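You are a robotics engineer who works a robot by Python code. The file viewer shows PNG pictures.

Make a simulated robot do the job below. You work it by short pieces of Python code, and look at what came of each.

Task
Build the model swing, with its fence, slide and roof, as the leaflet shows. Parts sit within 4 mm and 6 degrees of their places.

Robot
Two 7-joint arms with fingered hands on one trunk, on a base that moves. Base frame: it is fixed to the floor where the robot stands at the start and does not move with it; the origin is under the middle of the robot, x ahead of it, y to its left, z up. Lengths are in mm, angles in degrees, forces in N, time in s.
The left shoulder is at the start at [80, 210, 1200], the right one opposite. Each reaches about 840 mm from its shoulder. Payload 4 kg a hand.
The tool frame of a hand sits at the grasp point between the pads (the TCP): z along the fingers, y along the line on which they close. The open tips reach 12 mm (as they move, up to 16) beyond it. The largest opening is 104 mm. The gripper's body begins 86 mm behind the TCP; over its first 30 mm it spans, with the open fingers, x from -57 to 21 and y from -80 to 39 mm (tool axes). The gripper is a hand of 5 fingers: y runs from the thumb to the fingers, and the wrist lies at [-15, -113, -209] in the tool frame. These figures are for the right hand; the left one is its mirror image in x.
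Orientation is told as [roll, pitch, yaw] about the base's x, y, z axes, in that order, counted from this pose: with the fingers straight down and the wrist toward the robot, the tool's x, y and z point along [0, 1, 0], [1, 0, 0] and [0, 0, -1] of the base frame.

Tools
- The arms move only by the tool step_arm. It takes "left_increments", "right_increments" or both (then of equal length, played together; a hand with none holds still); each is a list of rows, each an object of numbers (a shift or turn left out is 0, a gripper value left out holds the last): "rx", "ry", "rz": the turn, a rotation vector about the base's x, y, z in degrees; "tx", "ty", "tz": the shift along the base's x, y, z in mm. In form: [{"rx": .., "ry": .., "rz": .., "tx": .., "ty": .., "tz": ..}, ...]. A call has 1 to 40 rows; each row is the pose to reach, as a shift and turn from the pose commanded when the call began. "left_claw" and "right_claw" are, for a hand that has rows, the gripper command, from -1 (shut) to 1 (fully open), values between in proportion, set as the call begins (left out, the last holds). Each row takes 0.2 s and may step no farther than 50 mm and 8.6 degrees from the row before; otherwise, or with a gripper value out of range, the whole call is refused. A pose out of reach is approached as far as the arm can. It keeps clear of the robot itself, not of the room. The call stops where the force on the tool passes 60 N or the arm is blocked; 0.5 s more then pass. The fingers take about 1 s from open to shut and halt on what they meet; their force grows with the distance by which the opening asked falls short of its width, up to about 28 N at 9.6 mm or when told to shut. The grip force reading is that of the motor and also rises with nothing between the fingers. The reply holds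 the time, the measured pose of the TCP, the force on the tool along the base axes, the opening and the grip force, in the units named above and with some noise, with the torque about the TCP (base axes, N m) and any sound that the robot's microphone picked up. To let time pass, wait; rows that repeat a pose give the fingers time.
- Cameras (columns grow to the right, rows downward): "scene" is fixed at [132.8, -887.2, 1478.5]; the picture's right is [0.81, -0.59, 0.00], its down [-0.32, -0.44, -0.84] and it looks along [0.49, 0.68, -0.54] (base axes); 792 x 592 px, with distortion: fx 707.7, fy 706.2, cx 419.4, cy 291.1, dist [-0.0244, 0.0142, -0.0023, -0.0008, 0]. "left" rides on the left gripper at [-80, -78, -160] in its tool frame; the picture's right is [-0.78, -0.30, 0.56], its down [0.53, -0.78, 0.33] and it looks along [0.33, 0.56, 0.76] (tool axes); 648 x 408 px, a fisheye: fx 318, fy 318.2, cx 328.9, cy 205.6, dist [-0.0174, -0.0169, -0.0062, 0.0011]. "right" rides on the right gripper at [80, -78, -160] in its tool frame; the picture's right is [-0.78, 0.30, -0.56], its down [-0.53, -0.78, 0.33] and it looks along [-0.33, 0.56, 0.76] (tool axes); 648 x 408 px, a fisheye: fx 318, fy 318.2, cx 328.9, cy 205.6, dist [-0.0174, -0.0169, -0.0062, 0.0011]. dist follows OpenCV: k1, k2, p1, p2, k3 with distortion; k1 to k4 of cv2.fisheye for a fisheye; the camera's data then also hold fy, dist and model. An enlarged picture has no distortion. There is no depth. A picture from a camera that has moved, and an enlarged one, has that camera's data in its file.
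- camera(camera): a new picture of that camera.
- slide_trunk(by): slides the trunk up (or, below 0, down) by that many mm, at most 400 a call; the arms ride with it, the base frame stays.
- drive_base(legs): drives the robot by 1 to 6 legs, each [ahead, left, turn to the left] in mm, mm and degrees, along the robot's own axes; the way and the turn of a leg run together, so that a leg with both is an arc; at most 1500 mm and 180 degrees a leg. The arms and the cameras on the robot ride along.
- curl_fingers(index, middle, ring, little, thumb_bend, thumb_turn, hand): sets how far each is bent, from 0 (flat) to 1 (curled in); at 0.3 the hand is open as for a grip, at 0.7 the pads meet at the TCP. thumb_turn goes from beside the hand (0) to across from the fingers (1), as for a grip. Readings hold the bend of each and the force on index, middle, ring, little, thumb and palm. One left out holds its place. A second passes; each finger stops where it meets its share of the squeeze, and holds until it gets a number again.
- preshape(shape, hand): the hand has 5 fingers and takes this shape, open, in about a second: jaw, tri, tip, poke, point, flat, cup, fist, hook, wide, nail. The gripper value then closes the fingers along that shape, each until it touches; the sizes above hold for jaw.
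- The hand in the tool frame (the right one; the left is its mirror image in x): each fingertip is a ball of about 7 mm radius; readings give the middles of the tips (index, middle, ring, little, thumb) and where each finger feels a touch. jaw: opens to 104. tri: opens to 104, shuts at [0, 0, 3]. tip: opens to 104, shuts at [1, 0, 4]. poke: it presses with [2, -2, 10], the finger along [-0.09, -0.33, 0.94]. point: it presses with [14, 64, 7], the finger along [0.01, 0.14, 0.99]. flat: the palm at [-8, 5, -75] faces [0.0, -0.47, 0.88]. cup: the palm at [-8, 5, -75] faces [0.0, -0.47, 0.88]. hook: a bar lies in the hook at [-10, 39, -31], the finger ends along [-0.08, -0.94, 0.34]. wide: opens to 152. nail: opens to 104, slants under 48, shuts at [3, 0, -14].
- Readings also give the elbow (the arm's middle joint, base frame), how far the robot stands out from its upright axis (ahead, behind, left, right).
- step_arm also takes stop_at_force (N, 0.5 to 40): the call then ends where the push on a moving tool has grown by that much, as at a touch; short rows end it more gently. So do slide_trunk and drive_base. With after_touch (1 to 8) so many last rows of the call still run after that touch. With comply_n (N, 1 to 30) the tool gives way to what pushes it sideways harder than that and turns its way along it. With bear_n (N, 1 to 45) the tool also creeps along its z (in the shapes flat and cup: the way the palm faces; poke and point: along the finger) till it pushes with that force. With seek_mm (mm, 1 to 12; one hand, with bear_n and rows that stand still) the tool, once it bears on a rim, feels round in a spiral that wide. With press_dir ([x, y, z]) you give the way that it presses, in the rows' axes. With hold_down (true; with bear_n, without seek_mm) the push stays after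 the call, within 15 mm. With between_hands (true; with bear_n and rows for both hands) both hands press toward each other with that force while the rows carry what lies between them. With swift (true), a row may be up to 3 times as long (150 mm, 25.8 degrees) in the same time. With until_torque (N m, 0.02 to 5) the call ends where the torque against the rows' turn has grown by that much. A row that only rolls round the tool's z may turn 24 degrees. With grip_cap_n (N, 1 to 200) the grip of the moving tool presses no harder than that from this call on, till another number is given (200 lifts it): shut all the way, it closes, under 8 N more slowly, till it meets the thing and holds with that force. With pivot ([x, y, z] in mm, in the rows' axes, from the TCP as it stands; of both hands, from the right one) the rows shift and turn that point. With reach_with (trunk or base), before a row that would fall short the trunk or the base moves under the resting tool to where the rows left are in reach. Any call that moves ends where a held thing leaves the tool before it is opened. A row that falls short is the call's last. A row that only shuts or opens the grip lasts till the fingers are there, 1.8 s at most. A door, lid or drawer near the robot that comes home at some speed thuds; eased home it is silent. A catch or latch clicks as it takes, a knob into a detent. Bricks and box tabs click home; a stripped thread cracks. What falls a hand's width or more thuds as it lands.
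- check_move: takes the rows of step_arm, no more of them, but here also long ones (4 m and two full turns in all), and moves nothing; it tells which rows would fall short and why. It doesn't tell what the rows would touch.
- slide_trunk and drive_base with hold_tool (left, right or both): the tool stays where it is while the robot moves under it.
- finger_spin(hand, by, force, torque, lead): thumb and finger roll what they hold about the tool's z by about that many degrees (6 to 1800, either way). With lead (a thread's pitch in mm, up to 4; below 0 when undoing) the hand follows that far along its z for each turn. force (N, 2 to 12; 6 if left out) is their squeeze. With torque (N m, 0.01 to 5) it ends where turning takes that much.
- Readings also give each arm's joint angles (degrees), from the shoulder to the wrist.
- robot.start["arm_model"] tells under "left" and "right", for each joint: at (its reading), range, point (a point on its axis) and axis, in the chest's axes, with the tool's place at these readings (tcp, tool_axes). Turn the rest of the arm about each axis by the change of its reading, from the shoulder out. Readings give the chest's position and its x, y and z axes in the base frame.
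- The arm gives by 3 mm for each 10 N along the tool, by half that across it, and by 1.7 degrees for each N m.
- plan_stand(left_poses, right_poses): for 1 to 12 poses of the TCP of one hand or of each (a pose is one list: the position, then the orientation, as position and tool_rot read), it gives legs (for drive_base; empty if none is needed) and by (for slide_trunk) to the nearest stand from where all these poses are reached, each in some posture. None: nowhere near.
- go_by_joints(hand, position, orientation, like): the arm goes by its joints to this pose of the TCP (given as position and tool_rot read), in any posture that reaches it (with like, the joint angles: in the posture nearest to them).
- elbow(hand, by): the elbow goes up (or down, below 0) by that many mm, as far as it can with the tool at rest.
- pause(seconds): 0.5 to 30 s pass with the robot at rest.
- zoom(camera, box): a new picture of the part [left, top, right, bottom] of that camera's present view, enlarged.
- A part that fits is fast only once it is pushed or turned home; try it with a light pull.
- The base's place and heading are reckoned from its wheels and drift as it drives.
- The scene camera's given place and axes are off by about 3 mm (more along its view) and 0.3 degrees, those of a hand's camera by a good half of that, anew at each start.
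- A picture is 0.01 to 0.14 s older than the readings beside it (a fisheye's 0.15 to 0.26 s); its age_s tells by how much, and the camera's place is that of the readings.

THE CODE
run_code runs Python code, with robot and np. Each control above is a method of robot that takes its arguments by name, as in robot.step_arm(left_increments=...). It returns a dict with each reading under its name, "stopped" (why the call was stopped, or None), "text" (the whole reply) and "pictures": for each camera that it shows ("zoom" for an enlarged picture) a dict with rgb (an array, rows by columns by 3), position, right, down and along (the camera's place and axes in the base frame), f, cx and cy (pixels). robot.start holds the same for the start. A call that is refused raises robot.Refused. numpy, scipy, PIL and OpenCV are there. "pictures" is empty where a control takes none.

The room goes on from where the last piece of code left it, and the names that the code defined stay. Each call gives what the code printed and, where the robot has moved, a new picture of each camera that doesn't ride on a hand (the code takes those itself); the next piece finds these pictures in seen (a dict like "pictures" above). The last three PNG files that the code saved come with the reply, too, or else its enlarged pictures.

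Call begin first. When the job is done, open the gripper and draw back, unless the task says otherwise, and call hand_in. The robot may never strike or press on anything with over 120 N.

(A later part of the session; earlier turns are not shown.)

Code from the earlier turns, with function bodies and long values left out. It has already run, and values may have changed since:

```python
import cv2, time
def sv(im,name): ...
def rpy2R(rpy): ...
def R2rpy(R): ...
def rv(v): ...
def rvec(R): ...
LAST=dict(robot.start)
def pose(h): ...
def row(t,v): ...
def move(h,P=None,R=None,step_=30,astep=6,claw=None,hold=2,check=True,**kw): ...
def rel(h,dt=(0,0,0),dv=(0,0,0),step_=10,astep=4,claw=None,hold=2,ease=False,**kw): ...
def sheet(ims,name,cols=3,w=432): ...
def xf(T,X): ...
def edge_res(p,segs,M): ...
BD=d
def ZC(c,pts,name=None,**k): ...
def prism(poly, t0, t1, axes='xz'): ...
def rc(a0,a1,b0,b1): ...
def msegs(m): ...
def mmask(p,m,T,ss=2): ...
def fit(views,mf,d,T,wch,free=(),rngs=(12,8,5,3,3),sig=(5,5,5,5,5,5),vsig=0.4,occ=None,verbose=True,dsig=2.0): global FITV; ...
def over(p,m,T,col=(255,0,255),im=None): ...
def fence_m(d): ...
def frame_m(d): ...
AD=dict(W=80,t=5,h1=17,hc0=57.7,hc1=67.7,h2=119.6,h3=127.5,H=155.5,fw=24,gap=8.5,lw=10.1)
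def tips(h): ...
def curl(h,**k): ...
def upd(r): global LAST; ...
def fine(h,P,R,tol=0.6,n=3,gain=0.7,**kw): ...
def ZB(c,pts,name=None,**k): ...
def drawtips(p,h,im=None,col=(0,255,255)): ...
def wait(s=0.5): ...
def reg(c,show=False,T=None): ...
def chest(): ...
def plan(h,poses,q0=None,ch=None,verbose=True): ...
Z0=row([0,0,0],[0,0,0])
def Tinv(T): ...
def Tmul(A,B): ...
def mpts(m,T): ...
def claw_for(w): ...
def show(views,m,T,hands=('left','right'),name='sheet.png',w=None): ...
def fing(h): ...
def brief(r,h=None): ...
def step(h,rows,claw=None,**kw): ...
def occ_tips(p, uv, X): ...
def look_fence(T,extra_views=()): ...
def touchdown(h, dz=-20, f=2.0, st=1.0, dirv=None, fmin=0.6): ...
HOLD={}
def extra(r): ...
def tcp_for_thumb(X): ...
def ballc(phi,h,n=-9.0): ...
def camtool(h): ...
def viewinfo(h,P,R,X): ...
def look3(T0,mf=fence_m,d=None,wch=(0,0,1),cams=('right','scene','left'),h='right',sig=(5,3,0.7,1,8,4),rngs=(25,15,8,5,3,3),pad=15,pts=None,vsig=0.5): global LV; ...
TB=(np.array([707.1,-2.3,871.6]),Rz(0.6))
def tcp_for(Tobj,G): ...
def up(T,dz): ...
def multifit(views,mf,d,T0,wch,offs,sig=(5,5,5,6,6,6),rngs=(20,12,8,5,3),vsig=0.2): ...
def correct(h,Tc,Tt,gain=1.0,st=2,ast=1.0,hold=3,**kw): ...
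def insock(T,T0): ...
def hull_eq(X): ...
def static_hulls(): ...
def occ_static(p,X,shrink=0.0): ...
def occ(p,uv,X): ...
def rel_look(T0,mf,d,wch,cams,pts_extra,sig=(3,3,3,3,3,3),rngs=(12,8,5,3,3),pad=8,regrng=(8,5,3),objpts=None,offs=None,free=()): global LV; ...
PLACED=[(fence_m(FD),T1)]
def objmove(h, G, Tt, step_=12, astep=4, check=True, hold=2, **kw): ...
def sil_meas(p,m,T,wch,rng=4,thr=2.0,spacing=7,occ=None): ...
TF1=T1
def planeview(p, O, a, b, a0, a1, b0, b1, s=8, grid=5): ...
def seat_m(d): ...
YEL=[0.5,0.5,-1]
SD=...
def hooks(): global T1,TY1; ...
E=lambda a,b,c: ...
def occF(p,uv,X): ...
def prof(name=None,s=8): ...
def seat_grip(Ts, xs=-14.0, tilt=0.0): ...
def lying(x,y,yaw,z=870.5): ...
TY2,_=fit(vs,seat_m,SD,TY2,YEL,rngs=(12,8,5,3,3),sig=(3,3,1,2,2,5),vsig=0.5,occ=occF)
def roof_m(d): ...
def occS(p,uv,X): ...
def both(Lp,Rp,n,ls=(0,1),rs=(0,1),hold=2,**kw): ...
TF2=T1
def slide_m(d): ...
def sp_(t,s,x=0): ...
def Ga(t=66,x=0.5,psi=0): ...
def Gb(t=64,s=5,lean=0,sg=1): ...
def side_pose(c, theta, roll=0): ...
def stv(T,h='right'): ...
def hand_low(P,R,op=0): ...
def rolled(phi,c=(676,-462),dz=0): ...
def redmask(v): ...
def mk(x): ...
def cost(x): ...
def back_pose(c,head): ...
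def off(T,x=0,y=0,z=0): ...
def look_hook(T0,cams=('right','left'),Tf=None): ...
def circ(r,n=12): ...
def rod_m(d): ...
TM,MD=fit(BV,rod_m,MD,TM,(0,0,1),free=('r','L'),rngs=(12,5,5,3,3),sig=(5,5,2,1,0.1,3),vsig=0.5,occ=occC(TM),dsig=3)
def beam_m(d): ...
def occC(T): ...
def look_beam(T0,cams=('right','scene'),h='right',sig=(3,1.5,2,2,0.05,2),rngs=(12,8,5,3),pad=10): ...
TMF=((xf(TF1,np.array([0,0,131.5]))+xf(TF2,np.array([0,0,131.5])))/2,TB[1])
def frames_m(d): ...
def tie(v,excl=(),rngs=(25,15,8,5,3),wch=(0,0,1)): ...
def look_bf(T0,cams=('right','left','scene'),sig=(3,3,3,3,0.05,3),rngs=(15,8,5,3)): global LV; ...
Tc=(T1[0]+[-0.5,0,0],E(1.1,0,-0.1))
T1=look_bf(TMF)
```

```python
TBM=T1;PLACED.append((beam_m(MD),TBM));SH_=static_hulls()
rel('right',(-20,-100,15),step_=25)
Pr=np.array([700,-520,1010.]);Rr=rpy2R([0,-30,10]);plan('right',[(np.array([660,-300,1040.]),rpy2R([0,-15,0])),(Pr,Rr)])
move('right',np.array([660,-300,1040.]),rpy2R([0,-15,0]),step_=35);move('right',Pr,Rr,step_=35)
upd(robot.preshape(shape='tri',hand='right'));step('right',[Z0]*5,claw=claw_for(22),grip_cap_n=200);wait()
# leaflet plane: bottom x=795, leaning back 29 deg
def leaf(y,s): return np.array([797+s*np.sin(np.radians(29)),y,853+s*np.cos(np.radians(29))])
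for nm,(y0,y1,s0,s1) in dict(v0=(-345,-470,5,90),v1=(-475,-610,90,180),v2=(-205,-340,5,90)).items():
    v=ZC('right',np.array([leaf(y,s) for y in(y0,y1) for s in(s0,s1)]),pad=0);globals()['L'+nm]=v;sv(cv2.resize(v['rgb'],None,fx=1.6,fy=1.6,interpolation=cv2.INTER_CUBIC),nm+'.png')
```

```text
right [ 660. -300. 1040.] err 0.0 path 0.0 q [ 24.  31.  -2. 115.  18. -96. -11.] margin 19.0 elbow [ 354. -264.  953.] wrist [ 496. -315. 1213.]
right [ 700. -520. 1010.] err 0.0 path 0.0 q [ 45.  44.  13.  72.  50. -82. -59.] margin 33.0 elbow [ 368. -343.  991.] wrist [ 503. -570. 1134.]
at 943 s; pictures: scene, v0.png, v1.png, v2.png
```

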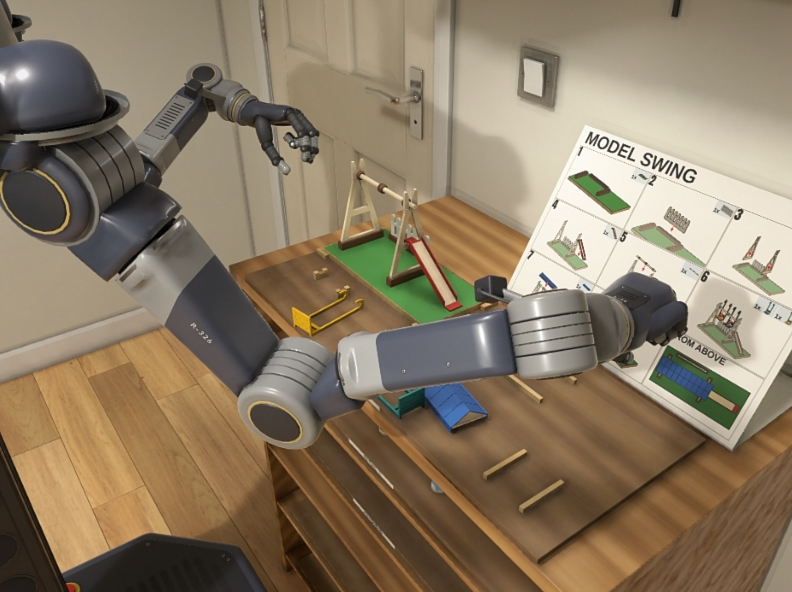

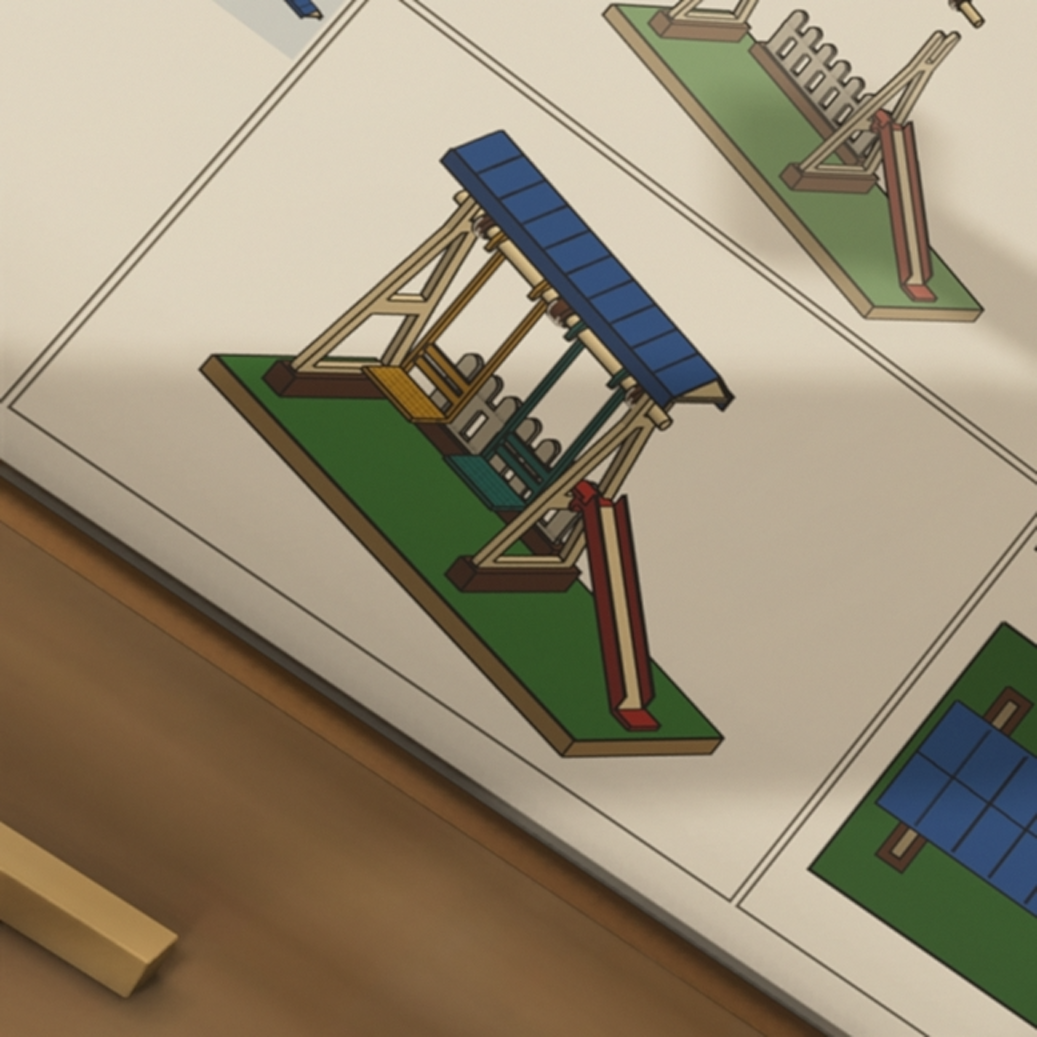

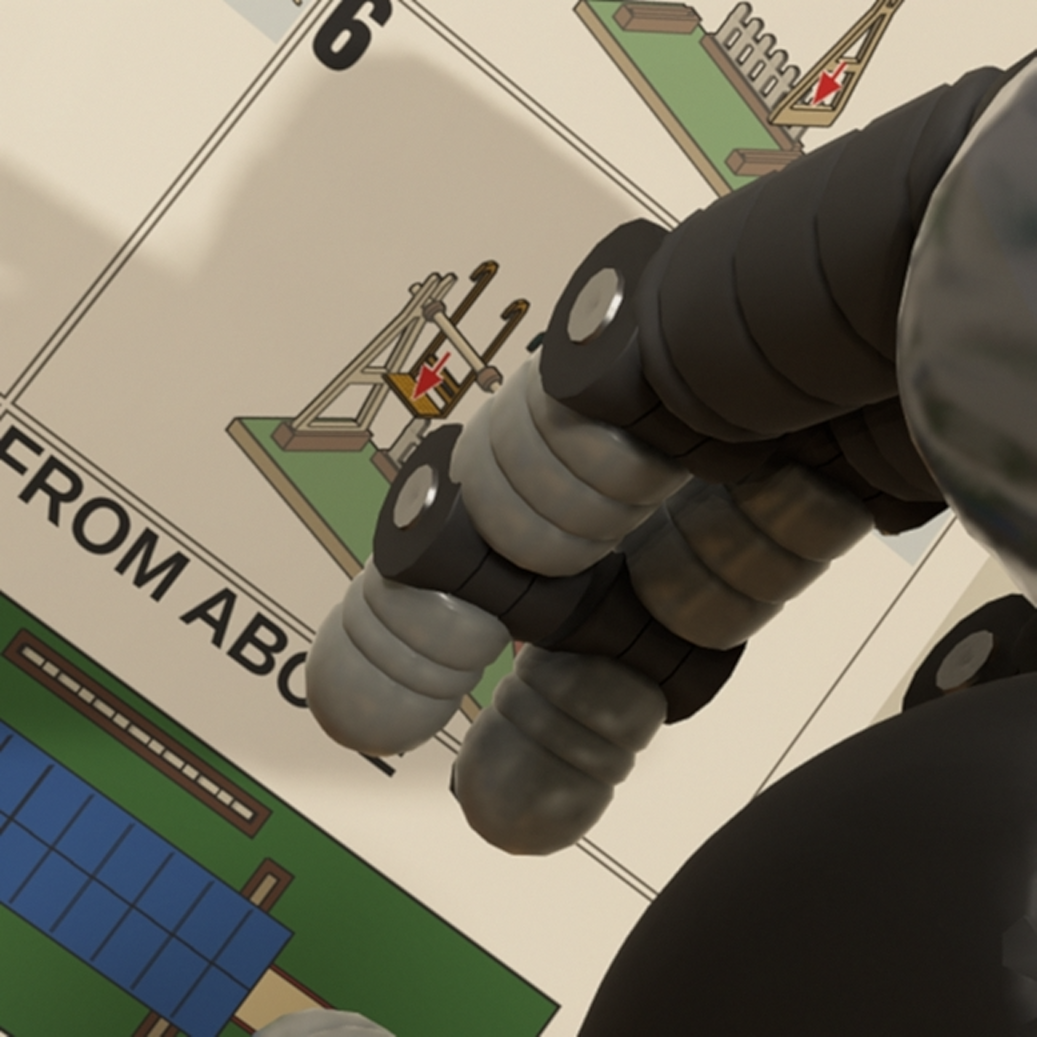

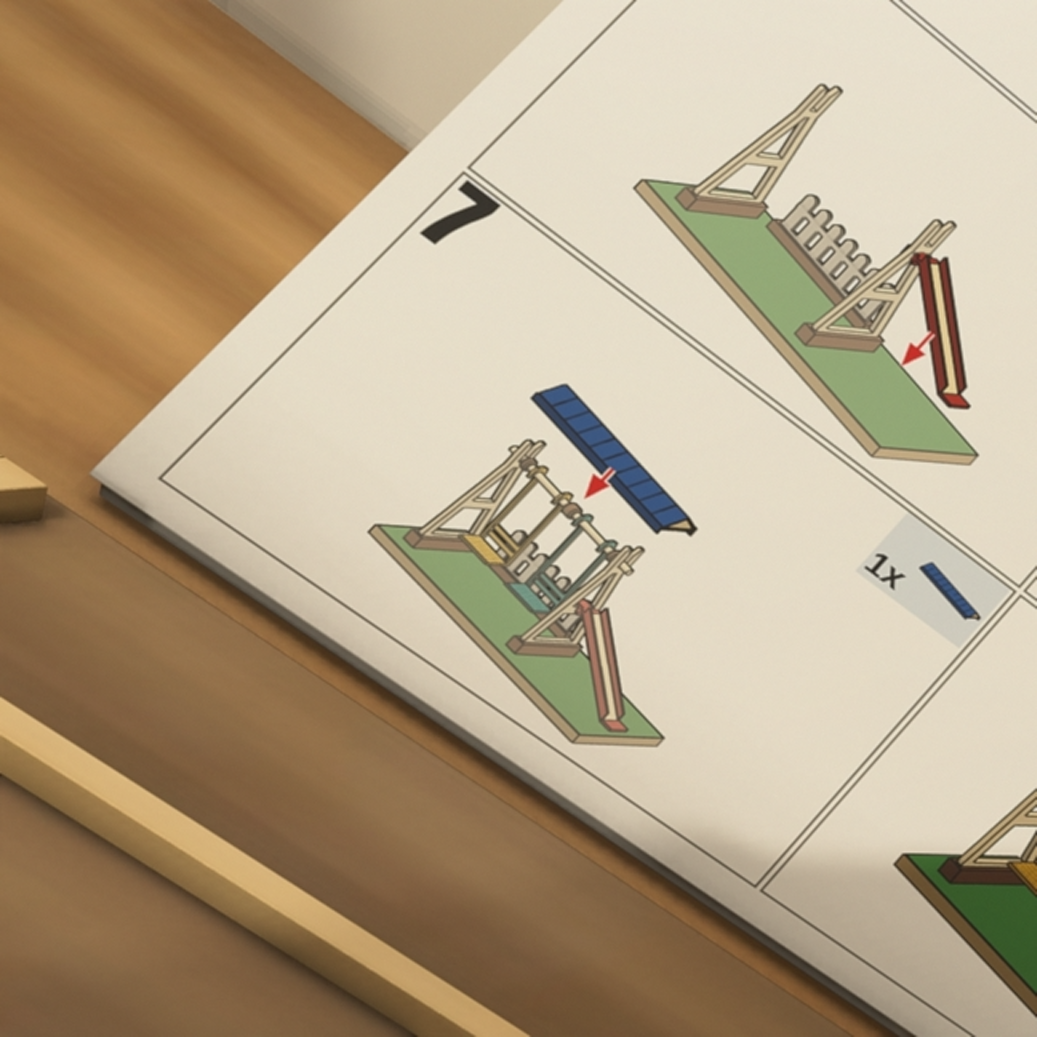

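```python
print(BD)
c=leaf(-405,62)
v=ZC('right',np.array([leaf(y,s) for y in(-368,-448) for s in(25,85)]),pad=0);LVF=v
im=cv2.resize(v['rgb'],None,fx=2.2,fy=2.2,interpolation=cv2.INTER_CUBIC);im=np.clip((im/255.)**0.7*270,0,255).astype(np.uint8);LIM=im.copy()
for a in range(0,im.shape[1],100):
    cv2.line(im,(a,0),(a,10),(255,0,0),1);cv2.putText(im,str(a),(a-10,24),0,0.45,(255,0,0),1);cv2.line(im,(0,a),(10,a),(255,0,0),1);cv2.putText(im,str(a),(12,a+4),0,0.45,(255,0,0),1)
sv(im,'v0.png')
```

```text
{'gap': np.float64(149.99989571506077), 'Lo': np.float64(88.4993044083029), 'Wo': np.float64(13.187047271260585), 'Li': np.float64(80.47010326586214), 'Wi': np.float64(5.2376766140759266), 'Hs': np.float64(14.331794054983828), 'fx': np.float64(53.08336129200511), 'fLo': np.float64(118.4167982513737), 'fWo': np.float64(12.421562557347778), 'fLi': np.float64(110.54419162638047), 'fWi': np.float64(4.346243044575512), 'Hf': np.float64(10.220571216760295), 'px0': np.float64(-64.17038682190174), 'px1': np.float64(64.60546484809406), 'py0': np.float64(-199.31829250279378), 'py1': np.float64(98.00074870735376)}
at 943 s; pictures: v0.png
```

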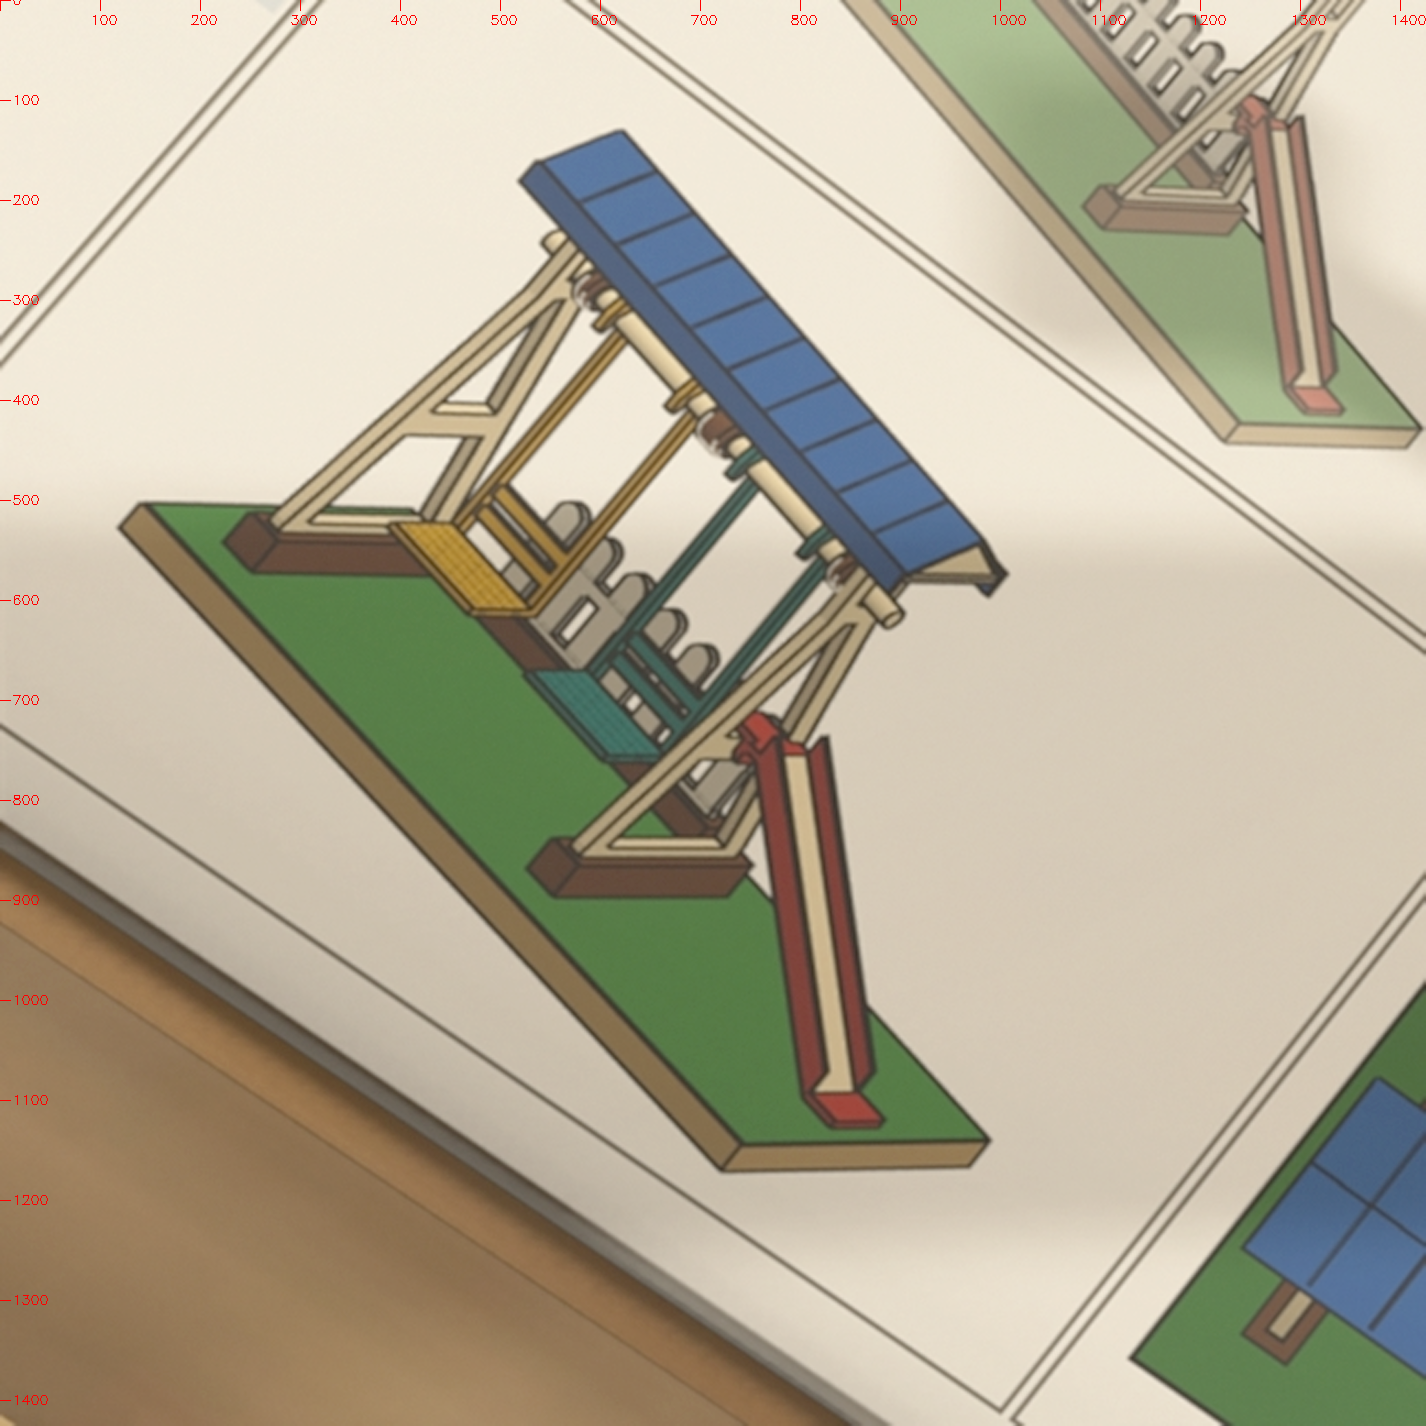

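```python
C_=[((142,504),(-64.3,98,0)),((742,1144),(-64.3,-199.3,0)),((990,1139),(64.5,-199.3,0)),((119,528),(-64.3,98,-10)),((720,1171),(-64.3,-199.3,-10)),((969,1166),(64.5,-199.3,-10)),
((249,513),(-44.25,81.6,14.3)),((279,541),(-44.25,68.4,14.3)),((221,542),(-44.25,81.6,0)),((251,572),(-44.25,68.4,0)),((553,839),(-44.25,-68.4,14.3)),((579,864),(-44.25,-81.6,14.3)),((526,869),(-44.25,-68.4,0)),((553,897),(-44.25,-81.6,0)),((728,897),(44.25,-81.6,0)),((753,864),(44.25,-81.6,14.3)),
((893,616),(0,-88.5,132.3)),((431,413),(-16,72.5,68.3)),((756,742),(-12.8,-89,80)),((829,737),(12.8,-89,80))]
U=np.array([c[0] for c in C_],float);X=np.array([c[1] for c in C_],float)
n_=np.array([-np.cos(np.radians(29)),0,np.sin(np.radians(29))])
def rect(U):
    u=(np.asarray(U,float)+0.5)/2.2-0.5;v=LVF
    d=v['along']+((u[:,0]-v['cx'])/v['f'])[:,None]*v['right']+((u[:,1]-v['cy'])/v['f'])[:,None]*v['down']
    p=v['position']+d*(((leaf(0,0)-v['position'])@n_)/(d@n_))[:,None];return np.stack([p[:,1],(p[:,2]-853)/np.cos(np.radians(29))],1)
Ur=rect(U);A_=np.linalg.lstsq(np.c_[X,np.ones(len(X))],Ur,rcond=None)[0]
pr=lambda X:np.c_[X,np.ones(len(X))]@A_
print('res (leaflet mm)',np.abs(pr(X)-Ur).max().round(2),np.std(pr(X)-Ur).round(2),'scale',np.linalg.norm(A_[2]).round(3))
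def solve(u,x): 
    M=A_[1:3].T;return np.linalg.solve(M,rect([u])[0]-A_[3]-x*A_[0]).round(1)
for nm,u,x in(('yel L',(388,524),-25),('yel R',(468,614),-25),('teal L',(523,675),-25),('teal R',(606,761),-25),('yel lipL',(597,327),-7),('yel lipR',(669,408),-7),('teal lipL',(730,474),-7),('teal lipR',(800,553),-7),('collar',(715,434),0),
  ('roof nl',(519,181),-27.3),('roof nr',(890,597),-27.3),('ridge l',(623,130),0),('ridge r',(983,539),0),('roof fr',(989,597),27.3)): print(nm,solve(u,x))
```

```text
res (leaflet mm) 1.39 0.34 scale 0.27
yel L [53.4 36.5]
yel R [13.  35.9]
teal L [-14.8  35.7]
teal R [-55.9  36.8]
yel lipL [ 51.6 127.5]
yel lipR [ 14.8 127.4]
teal lipL [-16.1 128. ]
teal lipR [-52.5 127.9]
collar [  0.6 129.9]
roof nl [ 92.7 151.6]
roof nr [-98. 152.]
ridge l [ 91.7 177. ]
ridge r [-95.9 177.1]
roof fr [-95.9 150.6]
at 943 s; pictures: none, as the robot has not moved
```

```python
def seat_at(y,tau,bx=0.,bz=98.1):
    R=TB[1]@E(0,tau,0);B=xf((TBM[0],TB[1]),np.array([0,y,0.]));return (B-R@np.array([bx,0,bz]),R)
Pg,Rg=seat_grip(TY2,-14,0);GY=Tmul(Tinv((Pg,Rg)),TY2);print(Pg,R2rpy(Rg))
way=[seat_at(33.75,35,45,150),seat_at(33.75,35,-17,122),seat_at(33.75,35,-17,84),seat_at(33.75,35,1,84),seat_at(33.75,35,0,97)]
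for T in way: p=tcp_for(T,GY);print(p[0].round(),R2rpy(p[1]).round(),'hooktop',xf(T,np.array([-6,0,106.])).round(),'low',xf(T,np.array([9.55,0,0])).round())
pe=(xf(seat_at(33.75,0,0,97),np.array([-14,0,1.25]))-rpy2R([0,-58,0.6])[:,2]*3.5,rpy2R([0,-58,0.6]))
plan('left',[(np.array([560,100,980.]),rpy2R([-10,-20,0])),(Pg+[0,0,50],Rg),(Pg,Rg),(Pg+[0,0,30],Rg)]+[tcp_for(T,GY) for T in way]+[pe,(pe[0]+[-60,0,10],pe[1])])
Pr=np.array([680,-215,985.]);Rr=rpy2R([45,-15,10]);print(viewinfo('right',Pr,Rr,TBM[0]+[0,34,0]),viewinfo('right',Pr,Rr,TY2[0]));plan('right',[(Pr,Rr)])
```

```text
[499.64 -93.   888.  ] [-0.11  0.02 12.28]
[570.  31. 918.] [  0. -55.   1.] hooktop [640.  31. 997.] low [592.  31. 902.]
[637.  31. 906.] [  0. -55.   1.] hooktop [707.  32. 985.] low [659.  31. 889.]
[659.  31. 937.] [  0. -55.   1.] hooktop [ 729.   32. 1016.] low [681.  32. 920.]
[644.  31. 947.] [  0. -55.   1.] hooktop [ 714.   32. 1026.] low [666.  32. 931.]
[638.  31. 936.] [  0. -55.   1.] hooktop [ 707.   32. 1015.] low [659.  31. 919.]
left [560. 100. 980.] err 0.0 path 0.0 q [  6.  -6. -25. 136. -10. -73.  17.] margin 11.0 elbow [179. 214. 921.] wrist [ 384.  151. 1132.]
left [500. -93. 938.] err 0.0 path 0.0 q [ -53.   29.  -14.   99.  -33. -115.   60.] margin 0.0 elbow [310. 110. 948.] wrist [ 385. -102. 1147.]
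left [500. -93. 888.] err 0.0 path 0.0 q [ -52.   23.  -14.   96.  -32. -107.   65.] margin 8.0 elbow [293. 133. 935.] wrist [ 385. -102. 1097.]
left [500. -93. 918.] err 0.0 path 0.0 q [ -53.   27.  -14.   98.  -32. -112.   62.] margin 3.0 elbow [303. 120. 942.] wrist [ 385. -102. 1127.]
left [570.  31. 918.] err 0.0 path 0.0 q [-51. -16.  -5. 104. -95. -57.  94.] margin 43.0 elbow [165. 291. 935.] wrist [334.  43. 945.]
left [637.  31. 906.] err 0.0 path 0.0 q [-47.  -8.   3.  96. -94. -45.  95.] margin 51.0 elbow [186. 254. 924.] wrist [401.  44. 933.]
left [659.  31. 937.] err 0.0 path 0.0 q [-45.  -4.   5.  98. -88. -41.  85.] margin 49.0 elbow [198. 239. 920.] wrist [422.  44. 964.]
left [644.  31. 947.] err 0.0 path 0.0 q [-46.  -6.   3. 102. -86. -44.  83.] margin 45.0 elbow [192. 246. 922.] wrist [408.  44. 974.]
left [638.  31. 936.] err 0.0 path 0.0 q [-47.  -7.   3. 101. -89. -45.  87.] margin 46.0 elbow [188. 252. 923.] wrist [401.  44. 963.]
left [690.  32. 910.] err 0.0 path 0.0 q [ -43.   -0.    7.   88. -101.  -38.  101.] margin 59.0 elbow [211. 223. 918.] wrist [452.  44. 925.]
left [630.  32. 920.] err 0.0 path 0.0 q [-46.  -9.   1.  97. -99. -47.  97.] margin 50.0 elbow [182. 258. 925.] wrist [392.  44. 935.]
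(array([ 572., -291., 1129.]), np.float64(373.0), np.float64(140.0), np.float64(155.0)) (array([ 572., -291., 1129.]), np.float64(334.0), np.float64(115.0), np.float64(427.0))
right [ 680. -215.  985.] err 0.0 path 0.0 q [ 24.  28.   6.  87.  61. -90. -15.] margin 25.0 elbow [ 340. -258.  944.] wrist [ 565. -396. 1088.]
at 943 s; pictures: none, as the robot has not moved
```

```python
move('right',np.array([670,-330,1000.]),rpy2R([25,-20,10]),step_=35);move('right',Pr,Rr,step_=25)
move('left',np.array([560,120,985.]),rpy2R([-10,-20,-10]),step_=30,claw=claw_for(21),grip_cap_n=200)
move('left',np.array([510,-60,945.]),rpy2R([0,-15,12]),step_=25)
Pg,Rg=seat_grip(TY2,-14,-1.5)
move('left',Pg+[0,0,22],Rg,step_=10);fine('left',Pg+[0,0,22],Rg);wait();fing('left')
T1=look3(TY2,seat_m,SD,wch=YEL,cams=('left','scene','right'),h='left',sig=(2,2,1,1,1,2),rngs=(12,8,5,3,3),pad=12)
```

```text
pose error [-0.3  0.7  1.9] [ 0.03 -0.2  -0.1 ]
  pose error [ 2.  -0.2 -1.5] [-0.23  0.16  0.05]
  pose error [-1.05 -0.38  2.3 ] [0.09 0.1  0.12]
  at [499.5 -93.2 910.4] [-0.1 -1.6 12.4] err [-0.05 -0.18  0.4 ]
  tips [[-7.9, 18.7, 3.4], [8.2, 18.1, 4.5], [-0.4, -17.8, 3.0]] w 20.8 gf 0.1 ff [0.0, 0.0, 0.1, 0.0, 0.0, 0.0] touch None
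pos [497.81 -93.68 870.68] rpy [-36.03  89.68 -25.08] {}
  n,res [(102, 0.31), (55, 0.61), (207, 0.3)] vs [[-0.5, 0.1, 0.0], [0.2, 0.2, 0.4], [0.3, -0.3, -0.4]]
  tips local [[-36.6, -7.4, 20.9], [-35.6, 8.7, 19.9], [-36.2, -0.8, -15.8]]
at 957 s; pictures: scene, sheet.png
```

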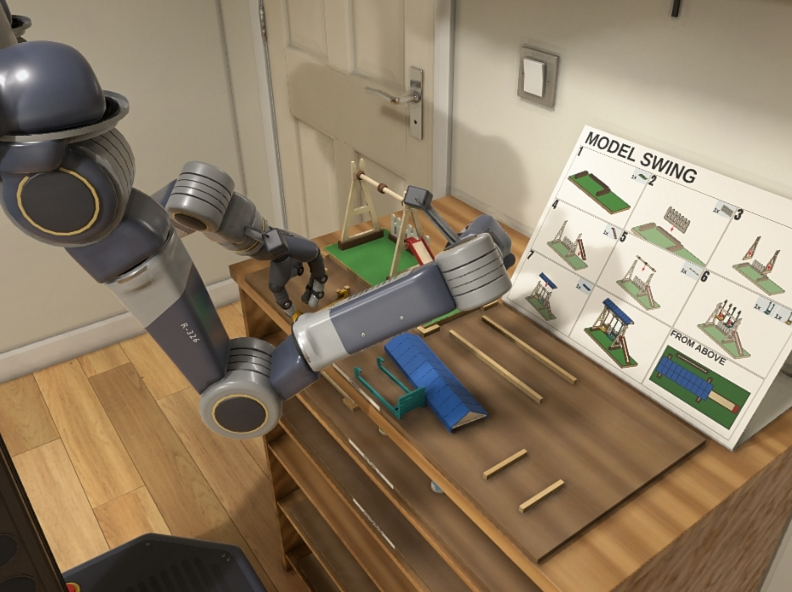

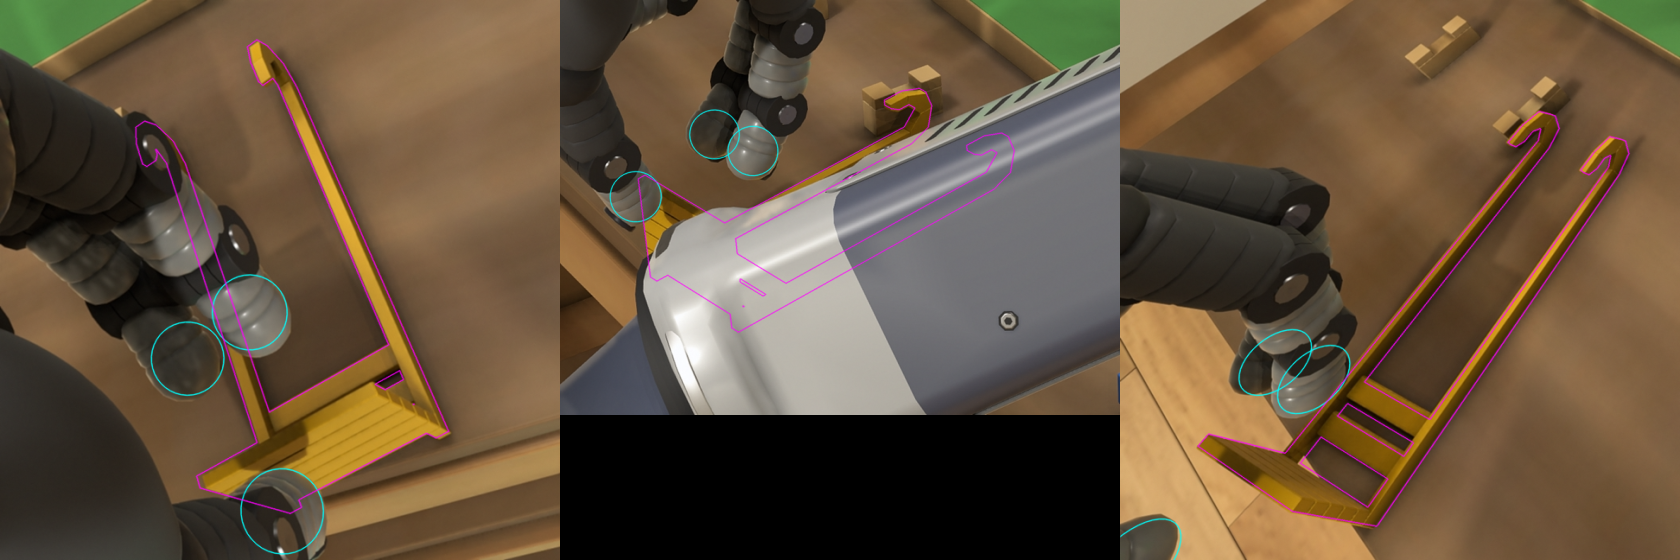

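```python
TY2=T1;P,R=pose('left');Pt=P+[0,0,-23]
move('left',Pt,R,step_=4,stop_at_force=3);fine('left',Pt,R,n=1);wait()
r=step('left',[Z0]*8,claw=-1,grip_cap_n=3);print(r['stopped']);wait();fing('left');print(LAST['left_mean force'])
HOLD['left']=True;GY=Tmul(Tinv(pose('left')),TY2)
P,R=pose('left');move('left',P+[0,0,8],R,step_=3,hold=0);move('left',P+[5,0,22],rv(np.array([0,-10.,0]))@R,step_=6);wait();fing('left')
T1=look3(Tmul(pose('left'),GY),seat_m,SD,wch=YEL,cams=('left','scene','right'),h='left',sig=(3,3,3,5,5,5),rngs=(30,18,10,5,3,3),pad=15)
print(T1[1].round(2))
```

```text
at [498.5 -93.  887.9] [ 0.  -1.6 12.3] err [-1.   0.2  0.6]
None
  tips [[-8.8, 4.7, 5.3], [7.6, 5.8, 4.9], [0.0, -8.7, 2.7]] w 0.0 gf 3.4 ff [2.1, 1.7, 0.0, 0.1, 3.7, 0.0] touch [[-8.3, -0.8, 4.5], [8.9, 0.3, 3.7], None, None, [-0.4, -2.9, 2.6]]
[0.06, 0.11, 0.27]
  tips [[-8.3, 5.0, 5.1], [7.6, 5.8, 4.9], [-1.1, -8.5, 3.3]] w 0.0 gf 3.1 ff [2.2, 1.6, 0.0, 0.0, 4.0, 0.0] touch [[-8.3, -2.0, 4.2], [9.1, -0.8, 3.1], None, None, [-0.9, -3.0, 3.0]]
pos [502.54 -93.68 893.63] rpy [-7.28 83.56  1.66] {}
  n,res [(88, 0.39), (120, 0.48), (174, 0.29)] vs [[0.2, 0.6, 0.6], [-0.1, 0.1, 0.1], [-0.0, -0.7, -0.7]]
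  tips local [[-13.2, -7.7, 8.4], [-13.2, 8.2, 8.3], [-13.7, -1.3, -5.6]]
[[ 0.11 -0.15  0.98]
 [ 0.    0.99  0.16]
 [-0.99 -0.01  0.11]]
at 967 s; pictures: scene, sheet.png
```

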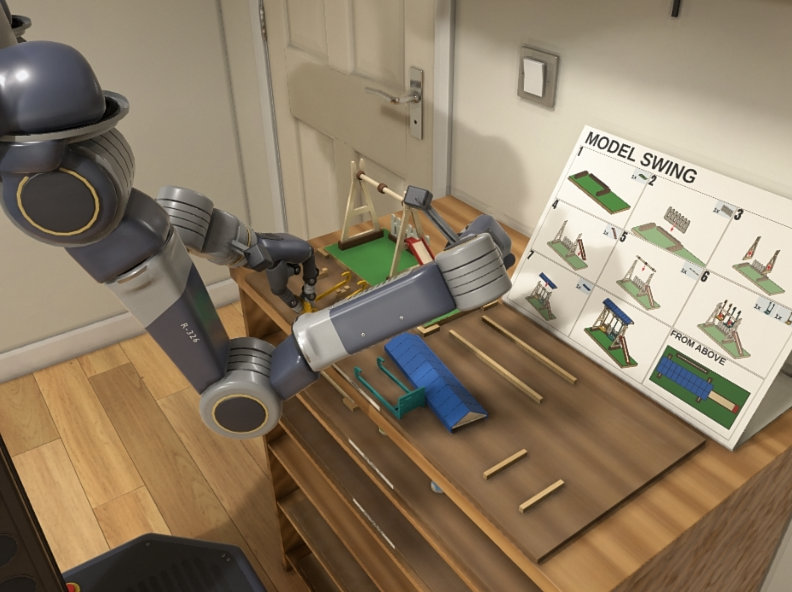

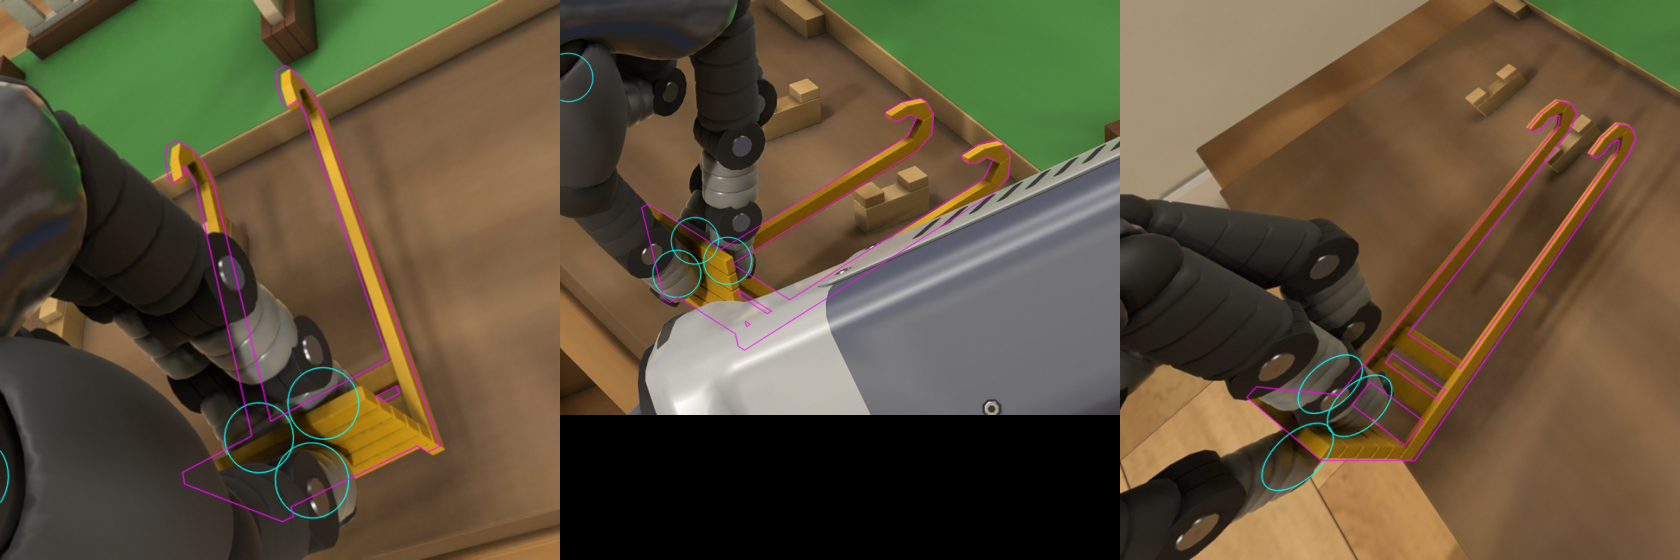

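```python
GY=Tmul(Tinv(pose('left')),T1)
def look_seat(T0,wch,y,h,cams=('left','right','scene'),sig=(3,3,3,4,4,4),rngs=(25,15,8,5,3,3)):
    m=seat_m(SD);B=xf((TBM[0],TB[1]),np.array([[0,y-50,15],[0,y+50,15.]]))
    pts_=np.r_[mpts(m,T0),B,xf(TF2 if y>0 else TF1,np.array([[-30,0,40],[30,0,40],[0,0,150.]]))]
    out=[ZC(c,pts_,pad=6) for c in cams];out=[tie(v,[(m,T0),(beam_m(MD),TBM)]) for v in out]
    T1,_=fit(out,seat_m,SD,T0,wch,rngs=rngs,sig=sig,vsig=0.4,occ=occ)
    sheet([over(v,m,T1,im=over(v,beam_m(MD),TBM)) for v in out],'sheet.png',3,660)
    seat_rep(T1,h);global LV;LV=out;return T1
def seat_rep(T1,h):
    ax=TB[1][:,1];Ti=Tinv(T1);o=xf(Ti,TBM[0]);d=Ti[1]@ax;b=[(o+d*((s*18.5-o[1])/d[1]))[[0,2]].round(1).tolist() for s in(1,-1)]
    L=Tmul(Tinv((TBM[0],TB[1])),T1)
    print('  beam in seat at hooks',b,'hook y %.1f plate y %.1f'%(xf(L,np.array([0,0,99.]))[1],L[0][1]),'tau %.1f'%np.degrees(np.arctan2(L[1][0,2],L[1][2,2])),'yaxis',L[1][:,1].round(3))
    if h: print('  tips',xf(Ti,tips(h)[[0,1,4]]).round(1).tolist(),'hand',R2rpy(pose(h)[1]).round(1))
r=objmove('left',GY,(np.array([560,0,915.]),E(0,55,3)),step_=22,astep=6,hold=0)
r=objmove('left',GY,seat_at(33.75,38,18,138),step_=14,astep=5);wait();fing('left')
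T1=look_seat(Tmul(pose('left'),GY),YEL,34,'left')
```

```text
tips [[-9.2, 4.8, 5.0], [7.6, 5.8, 4.9], [-1.1, -8.5, 3.3]] w 0.0 gf 3.1 ff [2.3, 1.6, 0.0, 0.1, 3.9, 0.0] touch [[-9.1, -2.1, 4.3], [9.0, 0.8, 2.9], None, None, [-1.4, -2.2, 4.1]]
   left off [-0.1  0.3 -0.1] n 1 e 3.14
   right off [-1.3 -0.7  1.4] n 91 e 0.58
   scene off [-0.2  0.2 -0.2] n 133 e 0.35
pos [608.13  30.51 907.38] rpy [-0.19 39.66  1.56] {}
  n,res [(71, 0.23), (184, 0.35), (173, 0.31)] vs [[-0.2, 0.7, 0.8], [-0.1, -0.5, -0.6], [0.3, -0.2, -0.2]]
  beam in seat at hooks [[14.5, 137.9], [14.1, 137.4]] hook y 34.7 plate y 33.3 tau 39.7 yaxis [-0.02  1.   -0.  ]
  tips [[-14.4, -8.0, 8.0], [-14.2, 8.8, 8.2], [-14.5, -0.6, -5.8]] hand [ -5.8 -56.5   7. ]
at 971 s; pictures: scene, sheet.png
```

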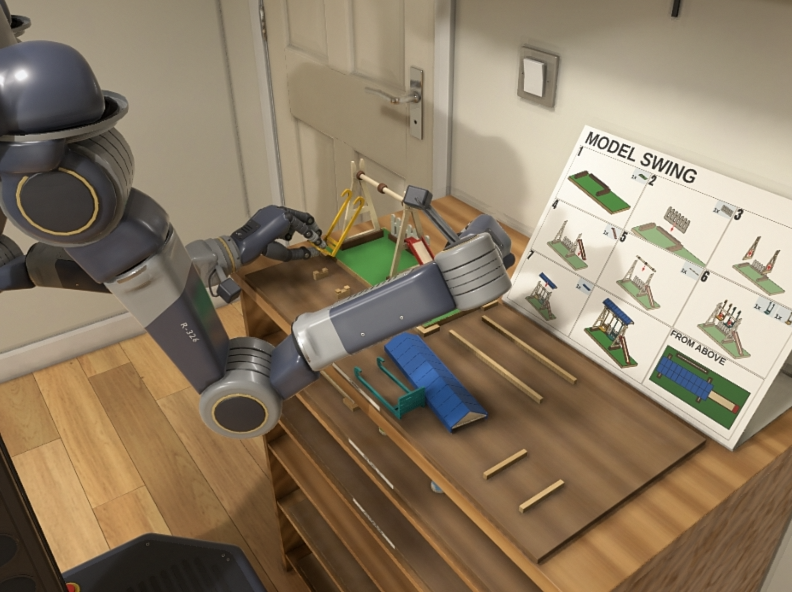

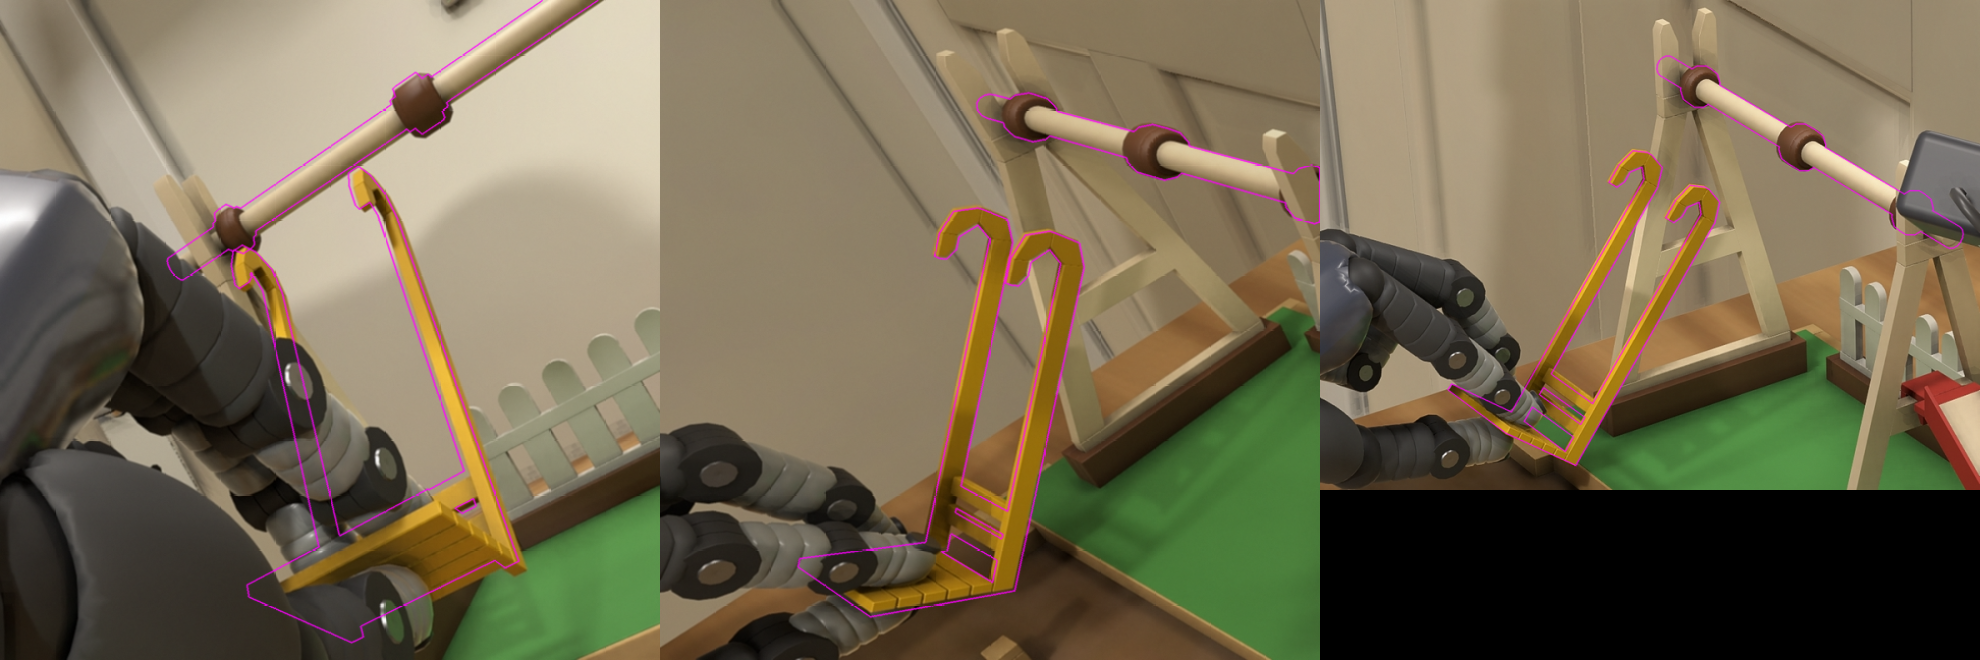

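```python
GY=Tmul(Tinv(pose('left')),T1)
def objpath(h,G,Ts,step_=8,hold=2,**kw):
    P,R=pose(h);Tc=Tmul((P,R),G);rows=[]
    for Tt in Ts:
        dv=rvec(Tt[1]@Tc[1].T);dt=Tt[0]-Tc[0];n=int(np.ceil(max(np.linalg.norm(dt)/step_,np.linalg.norm(dv)/3,1)))
        for a in np.arange(1,n+1)/n:
            Pn,Rn=tcp_for((Tc[0]+a*dt,rv(dv*a)@Tc[1]),G);rows.append(row(Pn-P,rvec(Rn@R.T)))
        Tc=Tt
    rows+=[rows[-1]]*hold
    t=robot.check_move(**{h+'_increments':rows})['text']
    if not t.startswith('every row is in reach'): print(t);raise Exception('unreachable')
    return step(h,rows,**kw)
r=objpath('left',GY,[seat_at(33.75,39,-5,128),seat_at(33.75,39,-19,116),seat_at(33.75,39,-19,86),seat_at(33.75,39,-12,81),seat_at(33.75,39,-3,82)],step_=6,stop_at_force=3);wait();fing('left')
T1=look_seat(Tmul(pose('left'),GY),YEL,34,'left')
```

```text
tips [[-8.8, 4.8, 5.3], [7.6, 5.8, 4.9], [0.5, -9.2, 3.5]] w 0.0 gf 2.3 ff [2.3, 1.8, 0.1, 0.0, 4.1, 0.0] touch [[-7.1, -1.2, 4.5], [9.3, 0.5, 4.2], None, None, [-1.1, -2.6, 3.8]]
   left off [ 0.  -0.1 -0. ] n 2 e 1.16
   right off [-1.1 -0.1  1.5] n 78 e 0.42
   scene off [ 0.1  0.6 -0.4] n 60 e 0.18
pos [658.35  31.06 937.84] rpy [ 0.98 37.21  0.28] {}
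  n,res [(76, 0.36), (174, 0.44), (179, 0.5)] vs [[-0.1, 0.5, 0.5], [-0.3, -0.3, -0.1], [0.4, -0.2, -0.4]]
  beam in seat at hooks [[-1.5, 81.9], [-1.3, 82.7]] hook y 31.3 plate y 33.4 tau 37.2 yaxis [0.02 1.   0.01]
  tips [[-13.0, -8.7, 9.3], [-13.0, 7.7, 9.4], [-13.4, -0.2, -5.3]] hand [ -4.9 -57.3   4.7]
at 976 s; pictures: scene, sheet.png
```

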